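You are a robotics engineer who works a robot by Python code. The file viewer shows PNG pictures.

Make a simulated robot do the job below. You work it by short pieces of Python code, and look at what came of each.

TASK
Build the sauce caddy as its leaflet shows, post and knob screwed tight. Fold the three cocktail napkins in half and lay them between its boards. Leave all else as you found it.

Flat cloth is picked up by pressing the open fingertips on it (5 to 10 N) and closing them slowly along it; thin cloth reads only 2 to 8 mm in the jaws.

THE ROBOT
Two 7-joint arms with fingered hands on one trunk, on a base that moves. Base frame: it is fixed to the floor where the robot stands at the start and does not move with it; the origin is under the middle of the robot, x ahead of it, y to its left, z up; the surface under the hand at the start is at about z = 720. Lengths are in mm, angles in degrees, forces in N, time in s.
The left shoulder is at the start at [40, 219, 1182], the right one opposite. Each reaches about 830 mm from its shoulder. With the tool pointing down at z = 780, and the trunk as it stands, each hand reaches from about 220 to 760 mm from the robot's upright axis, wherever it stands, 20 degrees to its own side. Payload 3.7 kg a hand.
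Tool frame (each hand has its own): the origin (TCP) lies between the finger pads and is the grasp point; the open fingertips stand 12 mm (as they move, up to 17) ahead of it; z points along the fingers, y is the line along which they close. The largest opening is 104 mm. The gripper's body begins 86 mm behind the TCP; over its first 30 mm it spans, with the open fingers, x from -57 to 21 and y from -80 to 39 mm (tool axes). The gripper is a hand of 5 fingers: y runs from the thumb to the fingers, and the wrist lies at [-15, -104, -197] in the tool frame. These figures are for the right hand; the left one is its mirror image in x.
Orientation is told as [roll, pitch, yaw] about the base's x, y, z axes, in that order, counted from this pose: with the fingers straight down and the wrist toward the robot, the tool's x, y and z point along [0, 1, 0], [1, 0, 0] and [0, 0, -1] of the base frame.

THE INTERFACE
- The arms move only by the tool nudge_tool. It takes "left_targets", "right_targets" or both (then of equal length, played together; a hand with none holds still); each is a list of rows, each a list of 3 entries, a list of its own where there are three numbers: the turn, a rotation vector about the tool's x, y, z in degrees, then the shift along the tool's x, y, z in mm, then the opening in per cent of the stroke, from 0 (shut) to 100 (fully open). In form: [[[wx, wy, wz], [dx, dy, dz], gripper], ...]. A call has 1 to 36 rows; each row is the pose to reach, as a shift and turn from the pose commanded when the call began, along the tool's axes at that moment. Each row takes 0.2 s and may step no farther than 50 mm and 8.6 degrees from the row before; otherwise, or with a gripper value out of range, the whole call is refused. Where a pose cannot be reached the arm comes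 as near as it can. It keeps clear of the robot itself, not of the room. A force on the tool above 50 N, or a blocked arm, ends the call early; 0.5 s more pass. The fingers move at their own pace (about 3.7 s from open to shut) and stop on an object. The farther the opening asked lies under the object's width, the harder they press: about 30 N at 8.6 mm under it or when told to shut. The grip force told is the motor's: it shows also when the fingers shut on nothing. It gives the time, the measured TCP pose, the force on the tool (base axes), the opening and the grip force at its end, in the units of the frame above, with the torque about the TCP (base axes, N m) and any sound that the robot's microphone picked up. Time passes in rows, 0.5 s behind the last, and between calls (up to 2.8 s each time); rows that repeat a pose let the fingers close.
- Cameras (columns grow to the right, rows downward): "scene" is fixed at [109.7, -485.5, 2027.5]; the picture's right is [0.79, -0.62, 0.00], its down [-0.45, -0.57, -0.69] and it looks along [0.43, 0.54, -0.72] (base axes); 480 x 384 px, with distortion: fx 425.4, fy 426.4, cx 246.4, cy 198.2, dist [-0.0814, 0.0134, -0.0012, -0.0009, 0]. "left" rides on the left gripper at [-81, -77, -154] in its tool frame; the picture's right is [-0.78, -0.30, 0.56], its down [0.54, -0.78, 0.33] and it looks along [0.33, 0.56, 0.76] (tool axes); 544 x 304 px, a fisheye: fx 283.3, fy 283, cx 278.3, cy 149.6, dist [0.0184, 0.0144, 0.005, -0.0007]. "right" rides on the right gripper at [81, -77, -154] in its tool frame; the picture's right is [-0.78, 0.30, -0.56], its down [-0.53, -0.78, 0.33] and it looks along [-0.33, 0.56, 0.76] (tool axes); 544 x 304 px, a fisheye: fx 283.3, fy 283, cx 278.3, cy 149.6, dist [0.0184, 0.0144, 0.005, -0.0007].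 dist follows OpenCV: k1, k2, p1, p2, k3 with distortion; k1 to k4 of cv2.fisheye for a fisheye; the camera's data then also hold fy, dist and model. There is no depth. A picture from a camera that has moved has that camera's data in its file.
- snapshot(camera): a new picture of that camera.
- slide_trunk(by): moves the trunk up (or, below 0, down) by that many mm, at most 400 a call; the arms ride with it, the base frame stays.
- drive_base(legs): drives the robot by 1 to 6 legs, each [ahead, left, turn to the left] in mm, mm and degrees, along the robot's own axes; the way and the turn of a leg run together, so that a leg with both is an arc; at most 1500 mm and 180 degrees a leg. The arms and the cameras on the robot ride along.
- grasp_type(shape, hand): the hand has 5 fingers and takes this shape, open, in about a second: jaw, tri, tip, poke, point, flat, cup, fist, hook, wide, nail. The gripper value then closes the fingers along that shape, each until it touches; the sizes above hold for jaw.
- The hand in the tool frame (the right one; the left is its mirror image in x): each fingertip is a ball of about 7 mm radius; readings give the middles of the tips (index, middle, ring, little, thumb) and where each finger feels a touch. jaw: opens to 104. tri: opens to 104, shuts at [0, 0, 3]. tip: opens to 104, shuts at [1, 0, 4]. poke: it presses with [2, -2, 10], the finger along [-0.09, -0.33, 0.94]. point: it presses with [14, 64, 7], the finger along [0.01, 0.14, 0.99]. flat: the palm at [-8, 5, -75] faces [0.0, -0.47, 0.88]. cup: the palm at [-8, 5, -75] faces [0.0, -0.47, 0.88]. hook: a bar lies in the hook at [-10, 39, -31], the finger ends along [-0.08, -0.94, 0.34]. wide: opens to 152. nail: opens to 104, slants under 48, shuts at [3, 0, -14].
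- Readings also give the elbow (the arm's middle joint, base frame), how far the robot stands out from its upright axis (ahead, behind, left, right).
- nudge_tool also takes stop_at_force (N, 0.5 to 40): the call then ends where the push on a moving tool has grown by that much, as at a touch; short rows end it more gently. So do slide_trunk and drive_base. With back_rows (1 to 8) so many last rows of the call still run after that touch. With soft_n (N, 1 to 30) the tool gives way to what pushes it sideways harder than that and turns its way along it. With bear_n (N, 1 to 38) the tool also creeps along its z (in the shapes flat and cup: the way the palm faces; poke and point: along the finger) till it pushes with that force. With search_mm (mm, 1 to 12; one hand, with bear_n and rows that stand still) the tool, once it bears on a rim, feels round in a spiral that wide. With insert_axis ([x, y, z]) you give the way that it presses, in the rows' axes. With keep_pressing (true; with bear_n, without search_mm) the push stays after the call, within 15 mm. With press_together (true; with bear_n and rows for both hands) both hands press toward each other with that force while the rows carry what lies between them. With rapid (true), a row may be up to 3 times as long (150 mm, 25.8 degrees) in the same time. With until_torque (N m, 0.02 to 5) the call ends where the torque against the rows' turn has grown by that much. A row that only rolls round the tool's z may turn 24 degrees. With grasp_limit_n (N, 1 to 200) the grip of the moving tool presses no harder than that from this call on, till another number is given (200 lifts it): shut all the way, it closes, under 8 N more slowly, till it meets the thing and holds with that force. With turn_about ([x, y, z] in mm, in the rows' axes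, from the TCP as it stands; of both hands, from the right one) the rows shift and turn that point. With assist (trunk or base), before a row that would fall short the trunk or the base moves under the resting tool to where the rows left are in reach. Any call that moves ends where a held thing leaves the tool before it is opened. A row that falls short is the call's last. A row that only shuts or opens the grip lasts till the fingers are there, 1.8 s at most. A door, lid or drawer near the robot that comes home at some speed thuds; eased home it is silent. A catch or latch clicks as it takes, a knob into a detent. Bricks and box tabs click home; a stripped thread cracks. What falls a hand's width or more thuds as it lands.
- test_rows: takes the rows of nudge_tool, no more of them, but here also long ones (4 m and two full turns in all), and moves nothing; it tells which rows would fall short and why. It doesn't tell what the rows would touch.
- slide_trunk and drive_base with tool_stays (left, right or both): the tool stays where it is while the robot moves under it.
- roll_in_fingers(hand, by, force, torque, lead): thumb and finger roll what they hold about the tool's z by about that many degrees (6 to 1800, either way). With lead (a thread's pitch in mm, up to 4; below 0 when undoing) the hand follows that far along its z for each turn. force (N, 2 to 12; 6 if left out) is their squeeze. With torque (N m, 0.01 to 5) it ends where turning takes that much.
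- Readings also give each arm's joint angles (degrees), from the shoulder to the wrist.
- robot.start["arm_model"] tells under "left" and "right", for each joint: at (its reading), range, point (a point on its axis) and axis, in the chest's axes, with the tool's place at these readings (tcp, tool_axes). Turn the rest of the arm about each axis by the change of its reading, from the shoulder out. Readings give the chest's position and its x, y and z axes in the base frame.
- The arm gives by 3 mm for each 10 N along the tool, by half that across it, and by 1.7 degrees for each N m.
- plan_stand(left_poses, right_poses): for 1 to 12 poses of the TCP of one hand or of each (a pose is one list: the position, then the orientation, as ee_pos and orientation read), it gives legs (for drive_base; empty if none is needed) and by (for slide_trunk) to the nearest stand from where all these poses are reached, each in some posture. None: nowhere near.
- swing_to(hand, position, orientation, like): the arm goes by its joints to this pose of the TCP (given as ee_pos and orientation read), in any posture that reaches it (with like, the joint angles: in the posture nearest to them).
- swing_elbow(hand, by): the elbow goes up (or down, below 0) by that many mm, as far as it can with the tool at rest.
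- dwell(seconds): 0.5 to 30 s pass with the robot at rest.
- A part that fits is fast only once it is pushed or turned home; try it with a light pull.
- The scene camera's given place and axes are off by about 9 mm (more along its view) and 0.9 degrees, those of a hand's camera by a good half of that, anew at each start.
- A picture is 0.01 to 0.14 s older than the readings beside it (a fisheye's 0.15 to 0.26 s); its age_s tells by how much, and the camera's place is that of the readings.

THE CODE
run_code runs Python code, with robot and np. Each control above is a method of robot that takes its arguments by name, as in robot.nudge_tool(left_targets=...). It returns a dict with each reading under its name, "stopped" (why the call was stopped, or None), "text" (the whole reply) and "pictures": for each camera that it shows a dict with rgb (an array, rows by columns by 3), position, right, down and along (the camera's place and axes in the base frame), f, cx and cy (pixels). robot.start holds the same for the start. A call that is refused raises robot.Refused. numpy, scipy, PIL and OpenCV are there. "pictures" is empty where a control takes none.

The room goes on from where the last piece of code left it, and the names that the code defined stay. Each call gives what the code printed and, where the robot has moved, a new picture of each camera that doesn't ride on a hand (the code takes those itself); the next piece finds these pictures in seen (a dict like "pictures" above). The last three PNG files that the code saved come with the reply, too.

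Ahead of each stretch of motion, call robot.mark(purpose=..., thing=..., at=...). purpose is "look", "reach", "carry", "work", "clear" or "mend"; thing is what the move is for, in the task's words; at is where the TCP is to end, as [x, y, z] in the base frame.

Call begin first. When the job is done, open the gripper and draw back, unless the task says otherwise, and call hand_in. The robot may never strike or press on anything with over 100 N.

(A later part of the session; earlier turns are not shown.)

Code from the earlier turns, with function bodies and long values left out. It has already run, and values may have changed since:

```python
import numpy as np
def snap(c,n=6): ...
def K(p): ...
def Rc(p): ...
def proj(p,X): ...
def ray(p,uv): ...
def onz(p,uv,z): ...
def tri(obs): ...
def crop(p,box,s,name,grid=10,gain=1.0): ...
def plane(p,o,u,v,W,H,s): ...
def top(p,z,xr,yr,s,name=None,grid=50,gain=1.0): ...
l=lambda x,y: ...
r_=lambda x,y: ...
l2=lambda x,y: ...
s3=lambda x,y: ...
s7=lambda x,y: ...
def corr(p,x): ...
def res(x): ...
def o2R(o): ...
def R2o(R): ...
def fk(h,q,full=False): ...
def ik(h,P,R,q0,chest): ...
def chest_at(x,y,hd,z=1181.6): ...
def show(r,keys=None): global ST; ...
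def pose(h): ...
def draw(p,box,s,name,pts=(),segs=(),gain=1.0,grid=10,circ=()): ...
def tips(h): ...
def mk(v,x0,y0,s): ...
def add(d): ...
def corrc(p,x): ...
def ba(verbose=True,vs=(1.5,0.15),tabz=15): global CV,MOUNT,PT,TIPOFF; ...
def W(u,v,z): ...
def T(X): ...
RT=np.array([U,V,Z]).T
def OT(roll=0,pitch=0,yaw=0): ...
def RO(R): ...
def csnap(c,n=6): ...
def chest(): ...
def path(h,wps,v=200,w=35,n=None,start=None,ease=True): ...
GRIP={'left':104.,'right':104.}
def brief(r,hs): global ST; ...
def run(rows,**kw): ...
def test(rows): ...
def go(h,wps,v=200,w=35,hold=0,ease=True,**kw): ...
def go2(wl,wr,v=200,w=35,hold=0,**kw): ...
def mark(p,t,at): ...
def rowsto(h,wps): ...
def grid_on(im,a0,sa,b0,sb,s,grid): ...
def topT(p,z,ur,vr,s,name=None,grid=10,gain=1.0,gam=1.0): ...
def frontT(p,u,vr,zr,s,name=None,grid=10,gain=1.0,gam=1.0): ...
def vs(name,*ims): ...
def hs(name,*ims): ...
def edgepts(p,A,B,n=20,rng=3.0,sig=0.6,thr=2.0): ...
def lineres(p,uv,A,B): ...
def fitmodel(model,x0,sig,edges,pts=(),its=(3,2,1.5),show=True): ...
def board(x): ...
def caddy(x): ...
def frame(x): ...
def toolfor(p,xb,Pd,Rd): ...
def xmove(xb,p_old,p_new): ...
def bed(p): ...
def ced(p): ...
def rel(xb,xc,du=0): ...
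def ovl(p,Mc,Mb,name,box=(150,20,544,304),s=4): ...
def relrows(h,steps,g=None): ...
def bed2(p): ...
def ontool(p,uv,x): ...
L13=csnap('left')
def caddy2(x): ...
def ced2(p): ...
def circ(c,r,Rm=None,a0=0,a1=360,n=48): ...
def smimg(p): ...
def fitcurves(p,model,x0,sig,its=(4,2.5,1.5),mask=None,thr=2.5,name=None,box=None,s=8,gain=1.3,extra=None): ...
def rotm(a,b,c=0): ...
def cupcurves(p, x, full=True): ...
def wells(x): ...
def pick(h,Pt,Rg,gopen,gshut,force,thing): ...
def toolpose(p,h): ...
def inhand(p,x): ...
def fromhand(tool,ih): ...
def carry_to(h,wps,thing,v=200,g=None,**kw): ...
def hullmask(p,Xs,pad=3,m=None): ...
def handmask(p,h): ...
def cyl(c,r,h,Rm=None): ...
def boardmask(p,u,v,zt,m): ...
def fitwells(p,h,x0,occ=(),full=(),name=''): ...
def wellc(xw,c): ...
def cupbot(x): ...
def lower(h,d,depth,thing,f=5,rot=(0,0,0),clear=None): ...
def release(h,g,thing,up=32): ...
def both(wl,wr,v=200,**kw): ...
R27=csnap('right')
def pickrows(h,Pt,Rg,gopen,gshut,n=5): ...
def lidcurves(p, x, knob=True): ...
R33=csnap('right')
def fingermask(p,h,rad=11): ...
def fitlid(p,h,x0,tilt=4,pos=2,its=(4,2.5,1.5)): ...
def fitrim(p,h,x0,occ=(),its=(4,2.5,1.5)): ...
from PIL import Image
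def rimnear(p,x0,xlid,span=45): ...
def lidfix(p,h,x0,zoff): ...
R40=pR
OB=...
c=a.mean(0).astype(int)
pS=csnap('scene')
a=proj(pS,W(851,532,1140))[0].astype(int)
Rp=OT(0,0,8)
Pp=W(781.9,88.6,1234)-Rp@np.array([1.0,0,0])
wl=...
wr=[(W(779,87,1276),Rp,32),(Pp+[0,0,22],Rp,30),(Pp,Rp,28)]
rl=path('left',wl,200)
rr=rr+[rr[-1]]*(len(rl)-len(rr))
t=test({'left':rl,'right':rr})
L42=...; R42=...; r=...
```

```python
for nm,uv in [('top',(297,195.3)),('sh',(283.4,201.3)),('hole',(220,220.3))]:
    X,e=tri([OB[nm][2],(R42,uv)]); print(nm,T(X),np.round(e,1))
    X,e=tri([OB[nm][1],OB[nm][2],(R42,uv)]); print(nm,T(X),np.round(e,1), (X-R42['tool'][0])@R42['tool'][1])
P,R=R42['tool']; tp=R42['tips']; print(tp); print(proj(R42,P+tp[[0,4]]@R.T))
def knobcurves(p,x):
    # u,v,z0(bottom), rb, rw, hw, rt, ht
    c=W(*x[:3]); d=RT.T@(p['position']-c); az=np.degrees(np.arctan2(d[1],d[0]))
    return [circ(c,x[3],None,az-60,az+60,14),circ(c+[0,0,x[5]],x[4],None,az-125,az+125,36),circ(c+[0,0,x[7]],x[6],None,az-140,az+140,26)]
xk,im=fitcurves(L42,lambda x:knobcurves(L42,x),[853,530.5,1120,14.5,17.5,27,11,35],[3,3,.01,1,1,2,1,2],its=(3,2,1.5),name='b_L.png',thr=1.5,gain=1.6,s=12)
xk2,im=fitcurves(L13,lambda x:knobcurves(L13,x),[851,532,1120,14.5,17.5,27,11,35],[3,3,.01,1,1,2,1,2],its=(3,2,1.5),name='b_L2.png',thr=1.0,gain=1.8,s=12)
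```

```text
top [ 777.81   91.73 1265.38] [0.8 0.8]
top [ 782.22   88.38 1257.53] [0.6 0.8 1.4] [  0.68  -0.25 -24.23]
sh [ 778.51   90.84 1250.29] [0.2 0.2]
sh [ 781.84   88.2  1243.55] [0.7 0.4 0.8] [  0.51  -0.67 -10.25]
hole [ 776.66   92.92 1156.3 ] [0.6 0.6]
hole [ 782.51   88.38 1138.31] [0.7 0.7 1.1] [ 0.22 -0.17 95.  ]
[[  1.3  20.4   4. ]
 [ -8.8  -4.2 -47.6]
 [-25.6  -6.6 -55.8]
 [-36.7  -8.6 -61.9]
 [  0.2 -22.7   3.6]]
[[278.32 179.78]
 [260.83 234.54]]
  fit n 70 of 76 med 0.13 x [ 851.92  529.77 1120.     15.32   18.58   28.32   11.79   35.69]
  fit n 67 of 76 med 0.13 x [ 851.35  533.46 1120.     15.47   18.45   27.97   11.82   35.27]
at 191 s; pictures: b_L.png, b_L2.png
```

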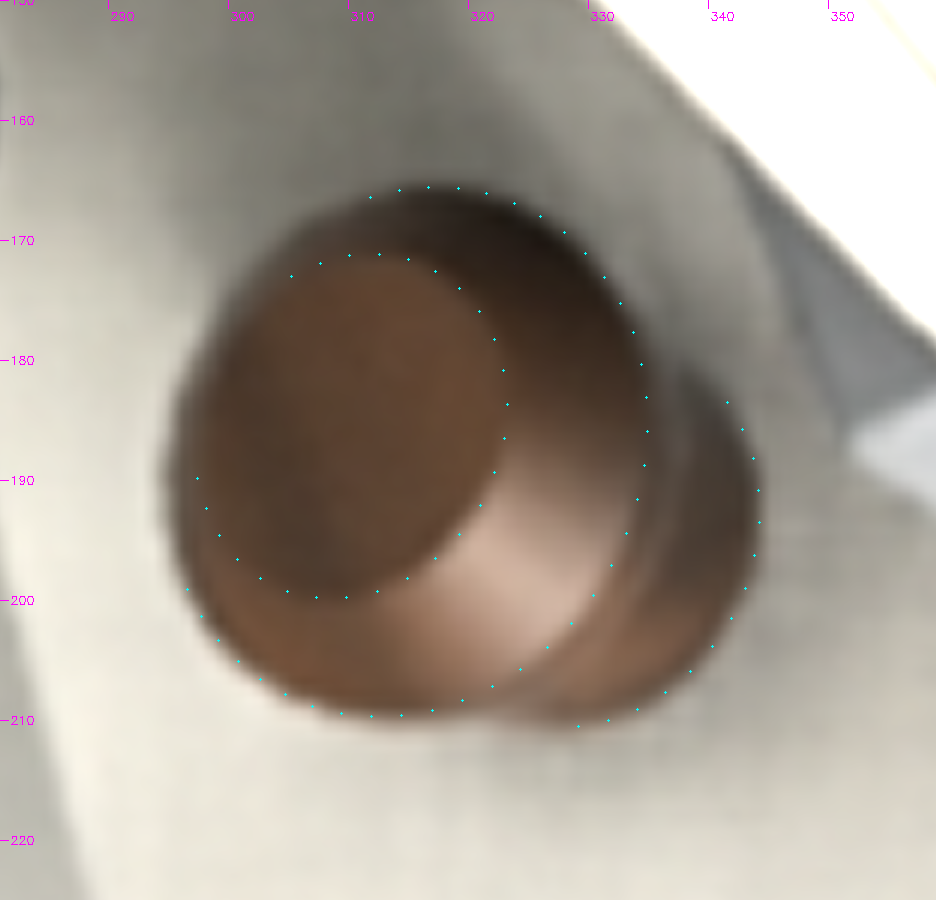

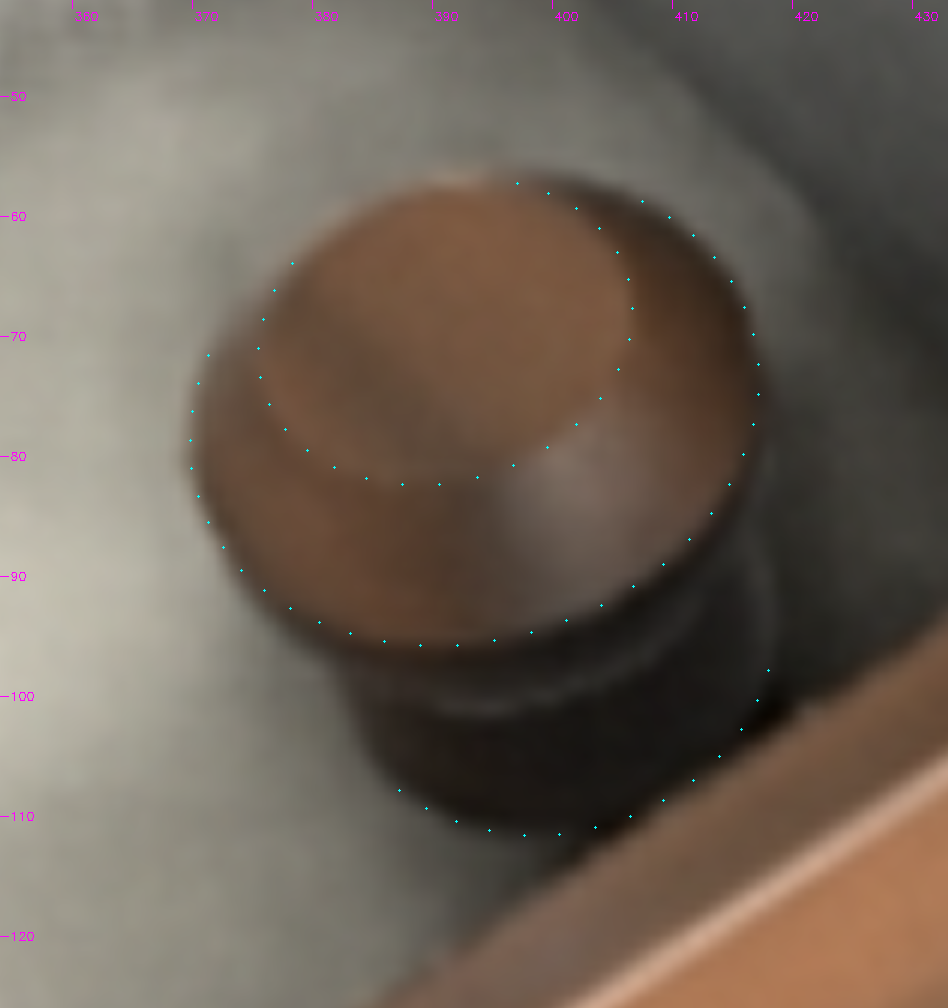

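```python
Rk=OT(0,0,5); Pk=W(851.9,529.8,1146.6)-Rk@np.array([-0.8,-1.0,0])
rl=path('left',[(Pk+W(-1,0.3,26),Rk,52),(Pk,Rk,50)],110)
mark('reach','knob',Pk)
t=test({'left':rl})
rr=[[[0,0,0],[0,0.3,0],max(0,(28-7*k))/104*100] for k in range(1,len(rl)+1)]; print(len(rl),[x[2] for x in rr])
r=run({'left':rl,'right':rr+[]},grasp_limit_n=12)
pL=csnap('left'); pR=csnap('right')
x,im=fitcurves(pL,lambda x:knobcurves(pL,x),xk,[3,3,1,.01,.01,.01,.01,.01],its=(3,2,1.5),name='b_L.png',thr=1.5,gain=1.6,s=10,mask=fingermask(pL,'left'))
P,R=pL['tool']; print((W(*x[:3])-P)@R, pL['tips'][[0,4]])
draw(pR,(170,140,340,280),6,'b_R.png',segs=[(W(781.9,88.6,1140),W(781.9,88.6,1257))],grid=0,gain=1.3)
```

```text
test: every row is in reach
left fingertips at the last pose, as now bent (base frame): [[942.0, 429.0, 1143.0], [904.0, 439.0, 1194.0], [901.0, 455.0, 1202.0], [901.0, 466.0, 1209.0], [873.0, 430.0, 1144.0]]
5 [20.192307692307693, 13.461538461538462, 6.730769230769231, 0.0, 0.0]
>> right_touch: [[0.9, 10.1, 3.4], -, -, -, [0.5, -6.6, 1.9]]
>> left joints allow a turn about the tool's z of: [40.0, -60.0]
>> right joints allow a turn about the tool's z of: [80.0, -60.0]
left t 193.4 uvz [ 852.34  530.78 1147.2 ] rpy [-0.1  0.2  5.4] F [-0.1  -0.01  0.1 ] Tq [-0.01, -0.01, 0.01] w 49.9 gf 0.1 q [99.6, 33.2, -72.1, 55.6, 67.1, -80.2, 25.5]
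right t 193.4 uvz [ 782.77   87.15 1233.9 ] rpy [ 0.1 -0.1  8. ] F [ 0.1   0.01 -0.2 ] Tq [0.0, -0.01, -0.02] w 17.3 gf 12.0 q [113.0, 29.0, -79.3, 69.2, 81.0, -86.1, 32.9]
  fit n 65 of 76 med 0.19 x [ 853.07  531.   1119.71   15.32   18.58   28.32   11.79   35.69]
[ 0.2   0.84 27.48] [[  0.1  32.1   3.5]
 [  0.4 -33.5   2.3]]
at 193 s; pictures: scene, b_L.png, b_R.png
```

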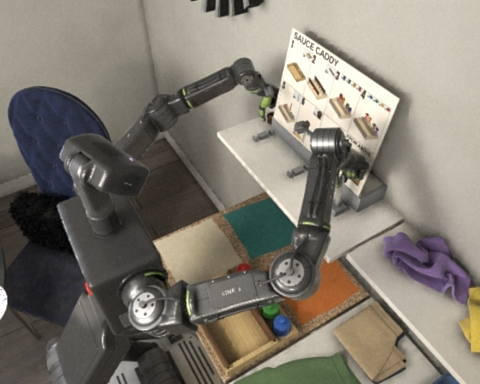

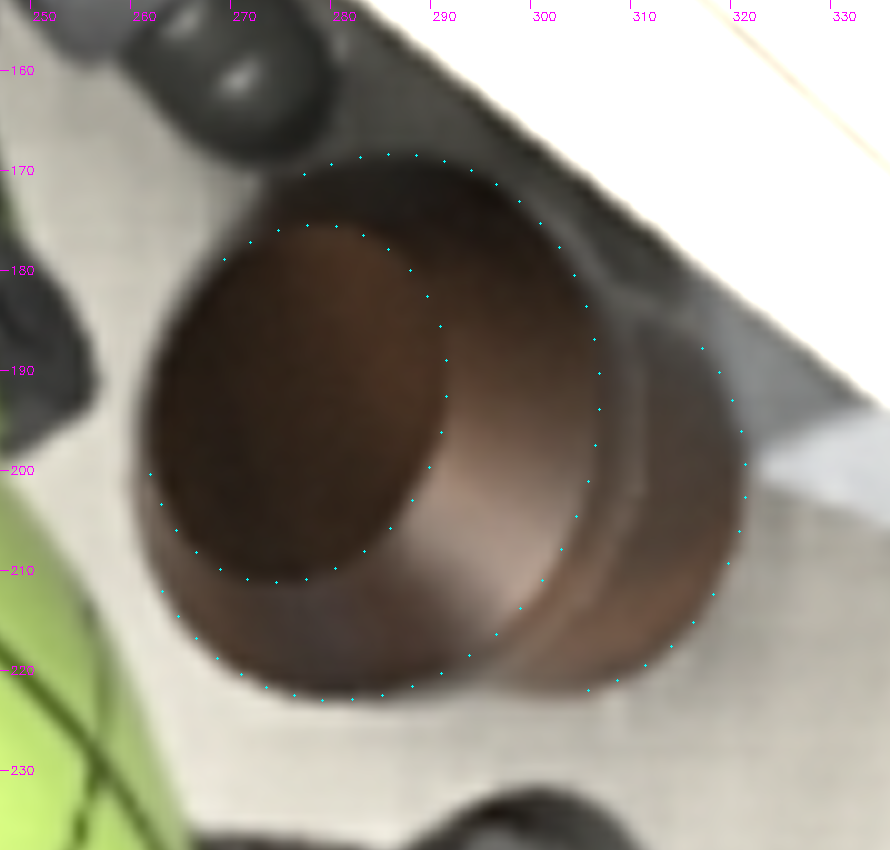

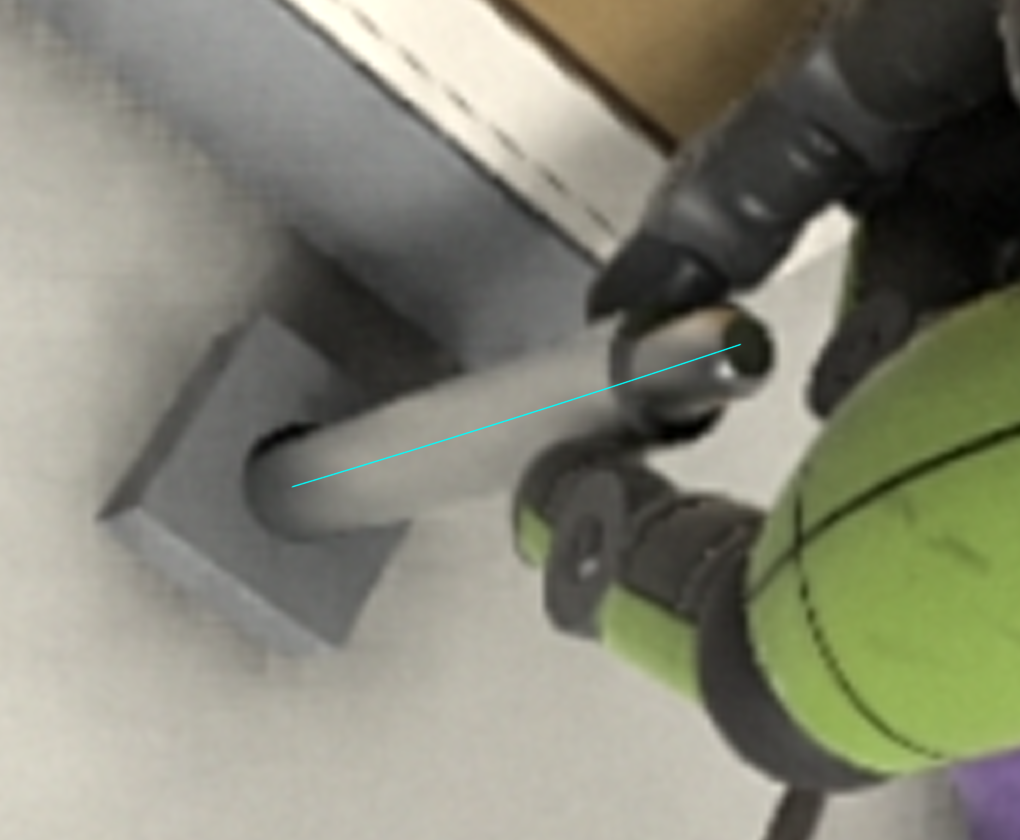

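```python
P,R=pose('right'); mark('carry','post',P+[0,0,42])
rr=relrows('right',[([0,0,z],[0,0,0]) for z in (3,8,15,23,31,38,42,42)])
rl=relrows('left',[([0.5,0,0],[0,0,0],g) for g in (44,38,32,26,20,20,20,20)])
t=test({'right':rr})
r=run({'left':rl,'right':rr},grasp_limit_n=12)
pL=csnap('left'); pR=csnap('right'); R43=pR; L43=pL
draw(pR,(170,140,340,280),7,'b_R.png',segs=[(W(781.9,88.6,1140),W(781.9,88.6,1299))],grid=10,gain=1.3)
draw(pL,(230,130,360,260),7,'b_L.png',grid=0,gain=1.6)
```

```text
test: every row is in reach
right fingertips at the last pose, as now bent (base frame): [[800.0, -2.0, 1273.0], [784.0, -11.0, 1333.0], [781.0, -28.0, 1340.0], [781.0, -39.0, 1345.0], [775.0, -3.0, 1274.0]]
>> left_touch: [[-1.8, 18.1, 3.8], -, -, -, [0.0, -18.6, 2.9]]
>> right_touch: [[1.5, 9.1, 2.0], -, -, -, [1.5, -7.8, 1.9]]
>> left joints allow a turn about the tool's z of: [40.0, -60.0]
>> right joints allow a turn about the tool's z of: [70.0, -50.0]
left t 195.5 uvz [ 852.53  530.91 1146.9 ] rpy [-0.1  0.2  5.4] F [-0.09 -0.11  0.1 ] Tq [0.0, -0.01, 0.01] w 34.2 gf 11.9 q [99.6, 33.1, -72.1, 55.5, 67.1, -80.2, 25.5]
right t 195.5 uvz [ 783.09   87.89 1277.1 ] rpy [ 0.2 -0.1  8. ] F [ 0.1   0.01 -0.8 ] Tq [-0.01, 0.01, -0.01] w 17.3 gf 12.5 q [116.8, 24.9, -77.6, 60.5, 81.9, -89.6, 28.4]
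at 196 s; pictures: scene, b_R.png, b_L.png
```

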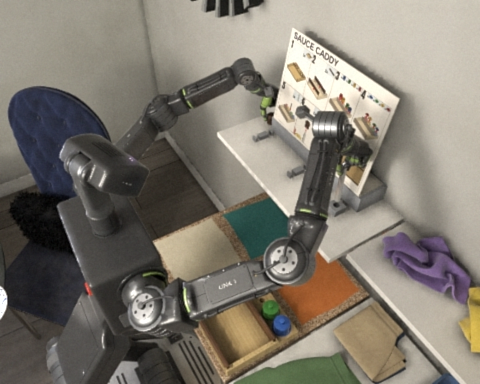

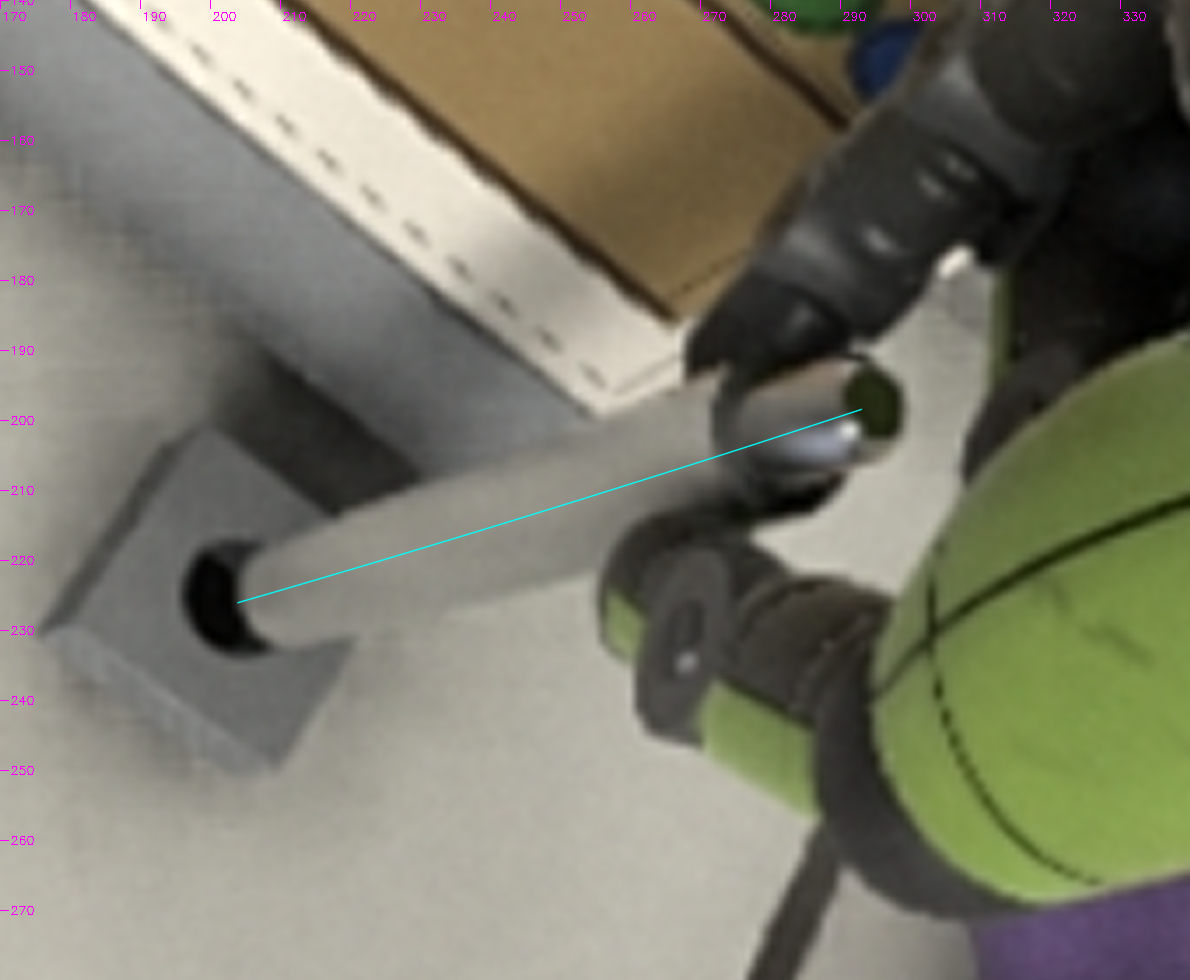

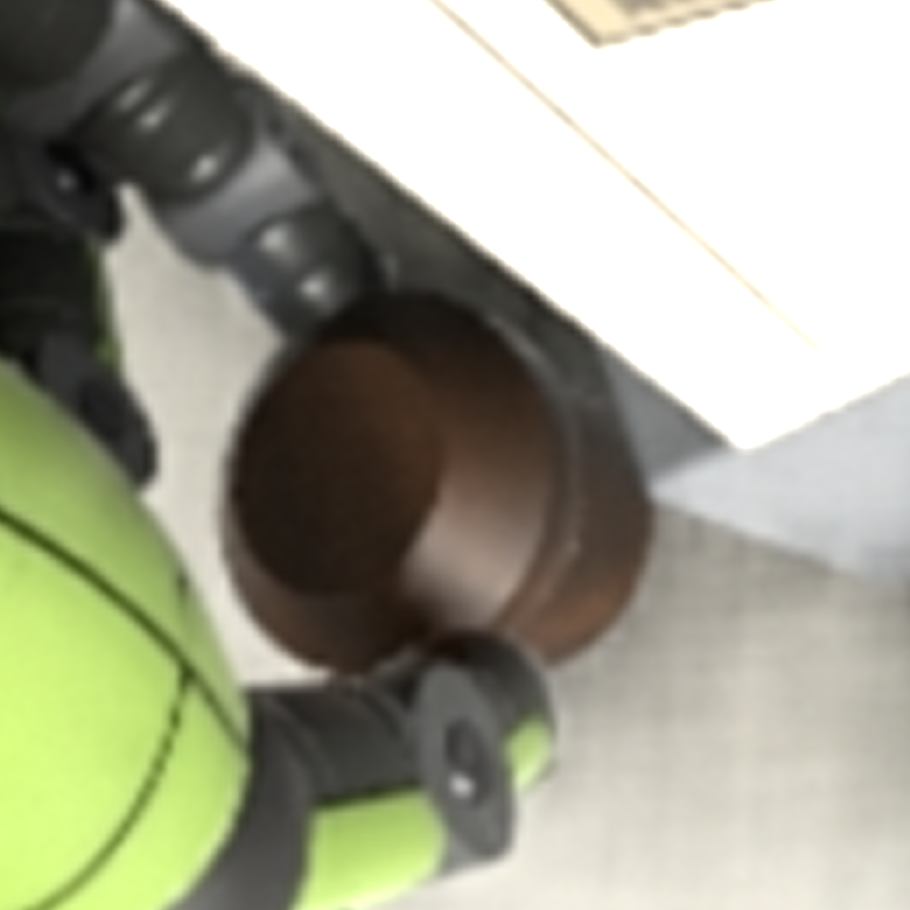

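```python
Rp=OT(0,0,28); tp_=T(W(571,124,879)-Rp@np.array([1.0,0,0]))
wr=[(W(765,88,1292),OT(0,0,9),0),(W(680,90,1292),OT(0,0,12),0),(W(595,96,1262),OT(0,0,17),0),(W(567,108,1160),OT(0,0,22),0),(W(567,120,1000),OT(0,0,27),0),(W(tp_[0],tp_[1],925),Rp,0),(W(*tp_),Rp,0)]
wl=[(W(850,532,1170),OT(0,0,5),20),(W(825,532,1200),OT(0,0,4),20),(W(740,515,1205),OT(0,0,0),20),(W(625,455,1190),OT(0,0,-10),20),(W(567,395,1085),OT(0,0,-22),20),(W(562,335,920),OT(0,0,-38),20)]
mark('carry','post',W(*tp_))
r=both(wl,wr,150)
pL=csnap('left'); pR=csnap('right'); R44=pR; L44=pL
draw(pR,(160,170,310,270),9,'b_R.png',circ=[(W(571,124,752.5),8)],grid=10,gain=1.4)
a=proj(pL,W(575,133,790))[0].astype(int); draw(pL,(max(0,a[0]-110),max(0,a[1]-70),a[0]+60,a[1]+60),7,'b_L.png',circ=[(W(575,133,751.5),8)],grid=10,gain=1.4)
```

```text
>> left_touch: [[-1.1, 18.4, 4.7], -, -, -, [-0.8, -18.9, 3.0]]
>> right_touch: [[0.5, 7.6, 3.1], -, -, -, [0.3, -6.7, 2.2]]
>> left joints allow a turn about the tool's z of: [220.0, -110.0]
>> right joints allow a turn about the tool's z of: [110.0, -220.0]
left t 201.1 uvz [561.8 336.9 919.9] rpy [ -0.1   0.3 -38.1] F [-0.19 -0.12 -0.3 ] Tq [0.0, -0.03, 0.02] w 34.2 gf 12.4 q [70.2, 51.6, -82.5, 132.4, 49.7, -65.2, 46.8]
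right t 201.1 uvz [571.25 121.26 877.8 ] rpy [ 0.   0.2 27.9] F [ 0.11 -0.09 -0.5 ] Tq [0.0, 0.03, 0.0] w 14.4 gf 11.9 q [73.0, 53.8, -95.1, 131.1, 37.6, -61.8, 61.6]
at 201 s; pictures: scene, b_R.png, b_L.png
```

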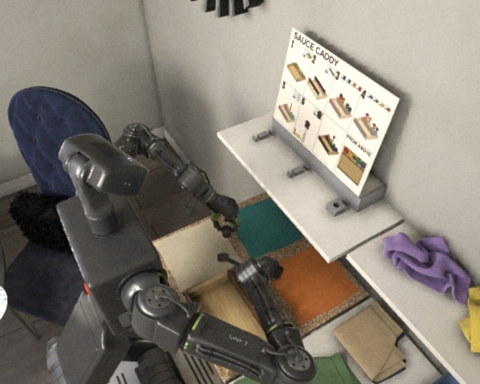

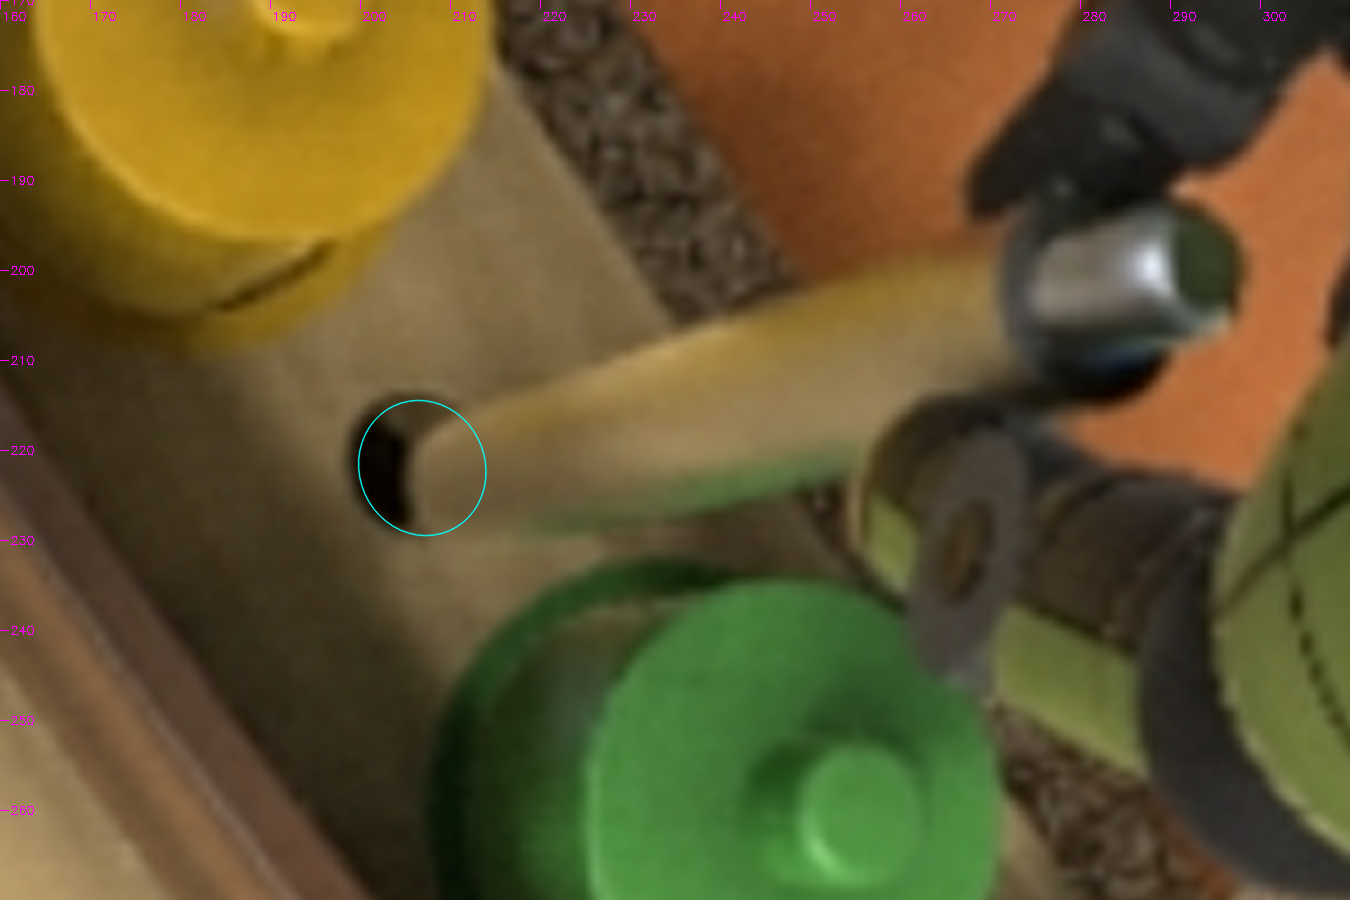

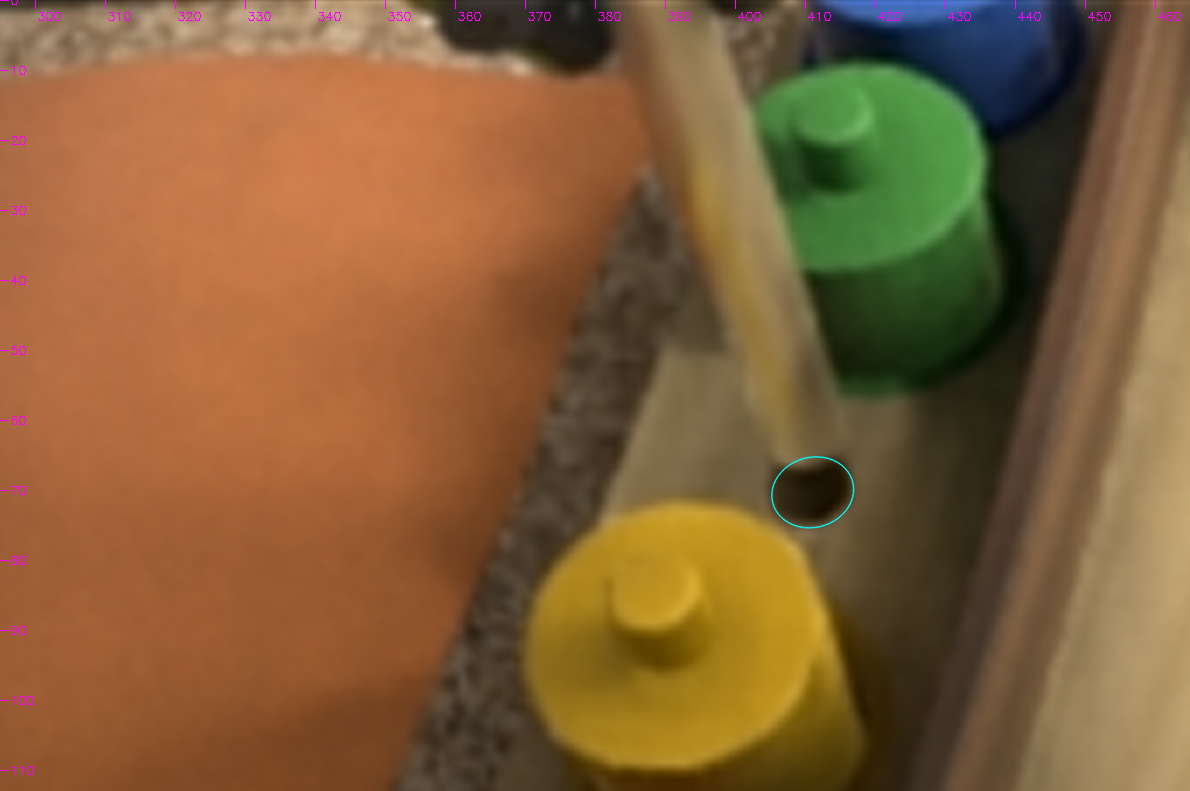

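```python
def holefit(p,x0,a0,a1):
    def mod(x):
        c=W(*x[:3]); d=RT.T@(p['position']-c); az=np.degrees(np.arctan2(d[1],d[0])); return [circ(c,x[3],None,az+a0,az+a1,24)]
    return fitcurves(p,mod,x0,[2,2,.01,.3],its=(2.5,1.5),name='',gain=1.6,thr=1.5,s=14)
hR,i1=holefit(R44,[570,125,752.5,8],-95,95); hL,i2=holefit(L44,[575,133.5,752.5,8],-125,125)
def postcurves(p,B,S,r=7,f0=0.05,f1=0.75,end=True):
    a=(S-B)/np.linalg.norm(S-B); d=p['position']-B; d=d-a*(d@a); D=np.linalg.norm(d); d/=D; n=np.cross(a,d); s=r/D; c=np.sqrt(1-s*s)
    L=np.linspace(f0,f1,26)[:,None]*(S-B)+B
    out=[L+r*(n*c+d*s),L+r*(-n*c+d*s)]
    if end:
        t=np.radians(np.linspace(-55,55,12)); out.append(B+(r-0.3)*(np.cos(t)[:,None]*d+np.sin(t)[:,None]*n))
    return out
P,R=R44['tool']; tq=T(P)
def modR(x): return postcurves(R44,W(*x[:3]),W(*x[3:6]),x[6],0.03,0.72)+[circ(W(*x[3:6]),x[6],None,60,250,20)]
xp,i3=fitcurves(R44,modR,[570.5,122.3,763.8,570.5,122,887.3,7],[3,3,.01,1.5,1.5,.01,.2],its=(3,2,1.5),name='',gain=1.6,thr=1.0,mask=fingermask(R44,'right'))
o=W(*(hL[:3]-hR[:3]))
def modL(x): return postcurves(L44,W(*x[:3])+o,W(*x[3:6])+o,x[6],0.03,0.6)
xq,i4=fitcurves(L44,modL,xp,[3,3,3,1.5,1.5,.01,.2],its=(3,2,1.5),name='',gain=1.6,thr=1.0)
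Image.fromarray(i3).save('b_R.png'); Image.fromarray(i4).save('b_L.png')
H=max(i1.shape[0],i2.shape[0]); Image.fromarray(np.hstack([np.pad(i,((0,H-i.shape[0]),(0,0),(0,0))) for i in (i1,i2)])).save('b_S.png')
X,e=tri([(R44,proj(R44,W(*xp[:3]))[0]),(dict(L44,position=L44['position']-o),proj(L44,W(*xq[:3])+o)[0])]); print('bottom',T(X),e,'hole',hR,'tcp',tq)
```

```text
fit n 23 of 24 med 0.15 x [571.34 124.56 752.5    8.63]
  fit n 24 of 24 med 0.09 x [575.6  132.8  752.5    7.79]
  fit n 53 of 84 med 0.12 x [569.21 121.94 763.8  571.69 121.98 887.3    6.86]
  fit n 55 of 64 med 0.15 x [569.91 121.33 766.27 568.43 121.24 887.3    7.86]
bottom [568.47 122.47 767.85] [0.7673055753692264, 0.7673055753692504] hole [571.34 124.56 752.5    8.63] tcp [571.25 121.26 877.8 ]
at 201 s; pictures: b_R.png, b_L.png, b_S.png
```

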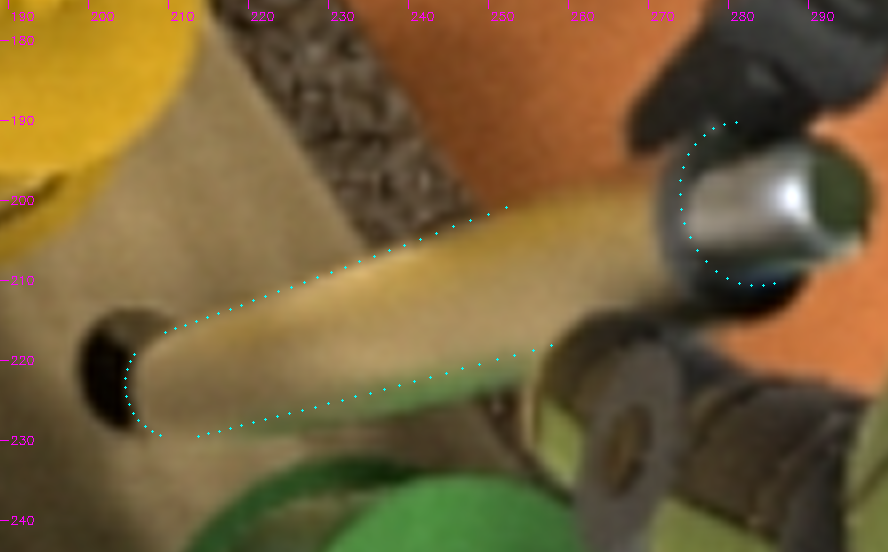

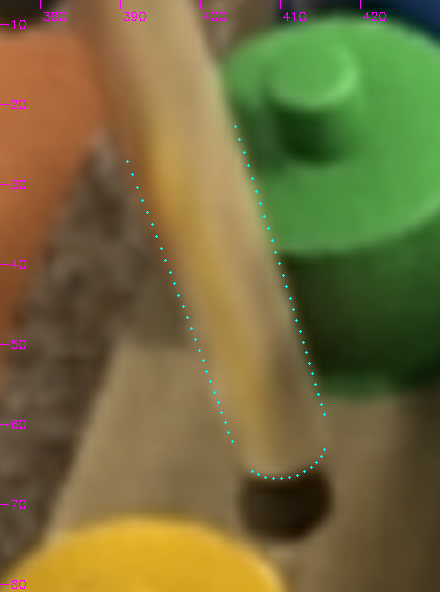

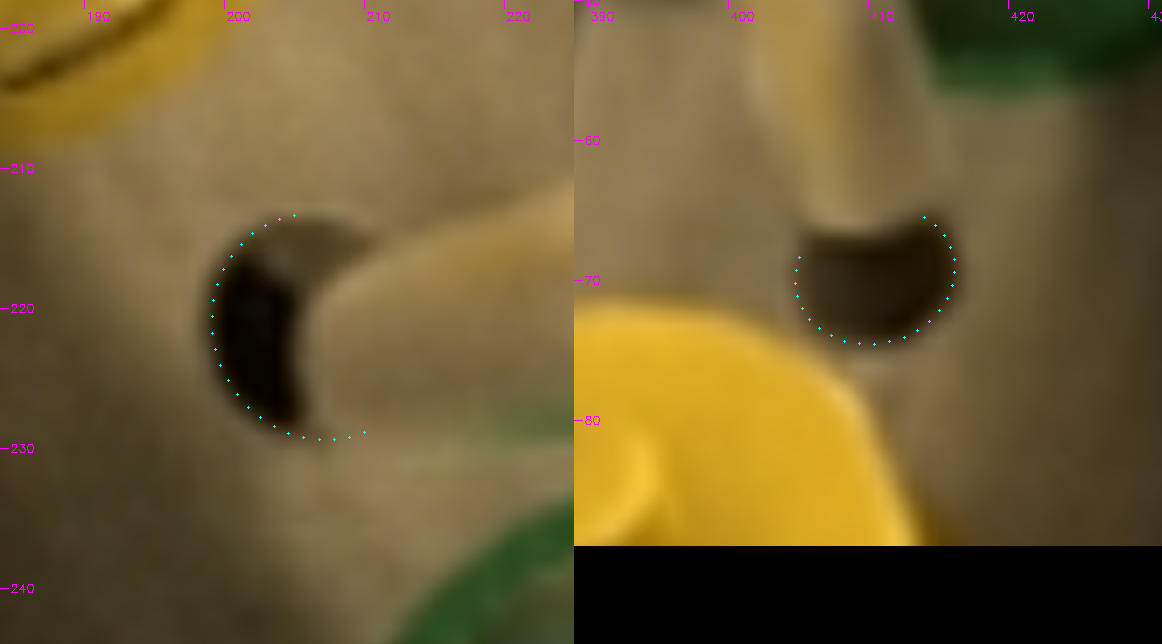

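```python
P,R=pose('right'); mark('carry','post',P+W(1.4,3.3,-20))
st=[([1.0,2.3,-2.5],[0,0,0]),([1.4,3.3,-6],[0,0,0])]+[([1.4,3.3,-z],[0,0,0]) for z in np.arange(9.5,36,3.5)]
r=run({'right':relrows('right',st)},stop_at_force=3)
pL=csnap('left'); pR=csnap('right'); R45=pR; L45=pL
draw(pR,(180,180,310,260),10,'b_R.png',circ=[(W(570.8,124.7,752.5),8)],grid=10,gain=1.4)
draw(pL,(360,0,460,100),8,'b_L.png',circ=[(W(*hL[:3]),8)],grid=10,gain=1.4)
```

```text
>> left_touch: [[-0.4, 18.1, 4.0], -, -, -, [-0.1, -18.2, 3.1]]
>> right_touch: [[0.9, 8.3, 2.3], -, -, -, [0.2, -7.1, 2.4]]
>> right joints allow a turn about the tool's z of: [110.0, -220.0]
>> stopped in row 10 (right hand): the force on the tool changed by as much as was asked; the commanded pose now lies on the row's line, as far along as the tool got
right t 203.8 uvz [573.36 124.73 848.5 ] rpy [-0.1  0.2 27.9] F [-0.17 -1.13  0.4 ] Tq [-0.02, 0.01, -0.02] w 15.0 gf 12.3 q [70.2, 52.0, -97.6, 128.1, 32.7, -59.4, 63.4]
at 204 s; pictures: scene, b_R.png, b_L.png
```

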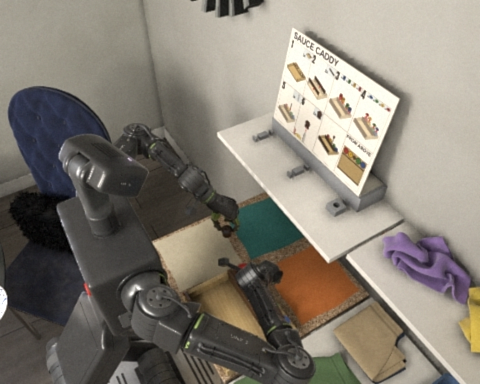

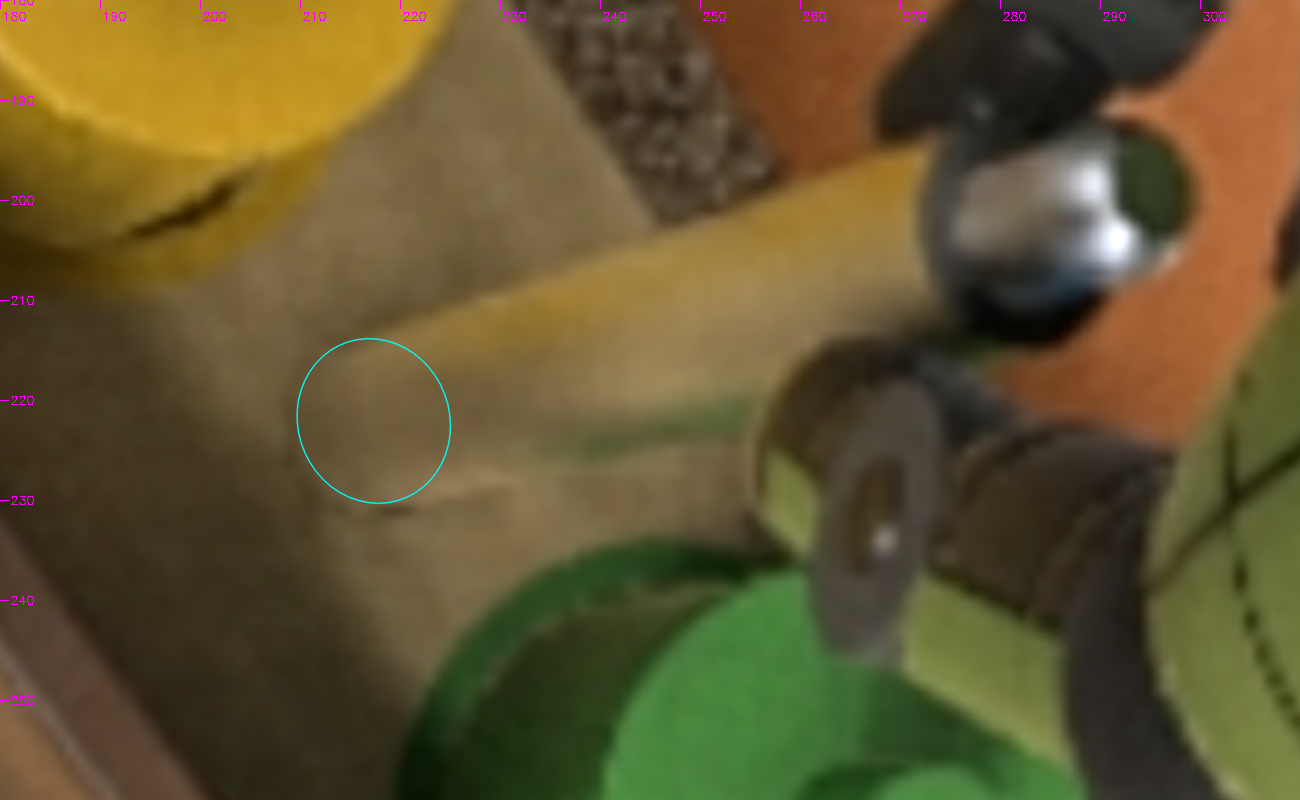

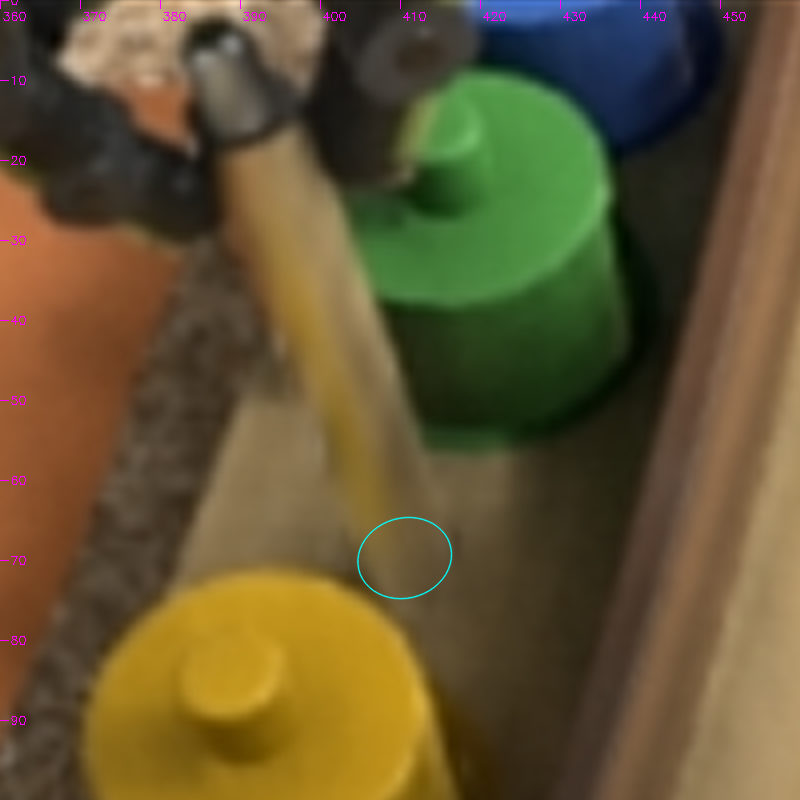

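```python
def posttop(p,x0,mask=None,name=''):
    # shoulder centre u,v,z
    def mod(x):
        S=W(*x[:3]); d=RT.T@(p['position']-S); az=np.degrees(np.arctan2(d[1],d[0]))
        return [circ(S,7.3,None,az-80,az+80,18),circ(S+[0,0,14],3.5,None,n=14)]
    return fitcurves(p,mod,x0,[.6,.6,3],its=(2.5,1.5),name=name,gain=1.5,thr=1.5,s=12,mask=mask)
x0,_=posttop(R45,[572,125,858.5])
P,R=pose('right'); mark('work','post',P+[0,0,-8])
r=robot.roll_in_fingers(hand='right',by=720,force=8,lead=2); print(r['text']); brief(r,['right'])
pL=csnap('left'); pR=csnap('right'); R46=pR; L46=pL
draw(pR,(180,170,320,260),9,'b_R.png',circ=[(W(570.8,124.7,752.5),8),(W(*x0),7.3)],grid=10,gain=1.4)
draw(pL,(360,0,460,100),8,'b_L.png',circ=[(W(*hL[:3]),8)],grid=10,gain=1.4)
```

```text
fit n 23 of 32 med 0.26 x [570.77 125.08 859.35]
time_s: 235.9
left_ee_pos: [596.7, 270.1, 919.9]
left_orientation: [-0.1, 0.3, -44.7]
left_ft_force: [-0.1, 0.1, -0.2]
left_ft_torque: [-0.03, -0.02, 0.0]
left_width: 32.6
left_grasp_force: 11.3
left_shape: tip
left_fingertips: [[0.4, 22.8, 3.9], [8.7, -2.7, -57.4], [25.1, -4.0, -65.2], [36.7, -5.1, -70.1], [0.2, -24.6, 2.7]]
left_touch: [[-1.1, 18.9, 4.1], -, -, -, [-0.7, -18.0, 2.8]]
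left_joint angles: [70.4, 51.6, -82.5, 132.5, 49.9, -65.3, 46.8]
left_elbow: [493.2, 645.0, 1112.0]
right_ee_pos: [583.3, 57.9, 844.6]
right_orientation: [-0.1, 0.2, 21.3]
right_ft_force: [0.1, -0.1, 0.2]
right_ft_torque: [0.01, 0.02, 0.0]
right_width: 22.7
right_grasp_force: 0.1
right_shape: tip
right_fingertips: [[5.6, 17.1, 3.4], [-7.6, -3.2, -50.6], [-25.5, -5.7, -58.8], [-35.4, -6.7, -64.7], [-5.3, -16.6, 1.2]]
right_joint angles: [69.6, 52.0, -97.7, 127.8, 32.0, -59.1, 63.5]
right_elbow: [387.0, -261.0, 1105.1]
trunk travel left (down, up): [-418.0, 54.0]
robot x, y, heading: [204.8, 218.2, -6.4]
stands out: [450.0, 330.0, 520.0, 520.0]
chest position: [205.1, 219.0, 1180.3]
chest axes: [[0.9938, -0.1115, -0.0018], [0.1115, 0.9938, 0.0], [0.0018, -0.0002, 1.0]]
fingers rolled: 719.0
strokes: 16
>> left_touch: [[-1.1, 18.9, 4.1], -, -, -, [-0.7, -18.0, 2.8]]
>> fingers rolled: 719.0
>> strokes: 16
right t 235.9 uvz [572.78 124.56 844.6 ] rpy [-0.1  0.2 27.9] F [ 0.11 -0.09  0.2 ] Tq [0.01, 0.02, 0.0] w 22.7 gf 0.1 q [69.6, 52.0, -97.7, 127.8, 32.0, -59.1, 63.5]
at 236 s; pictures: scene, b_R.png, b_L.png
```

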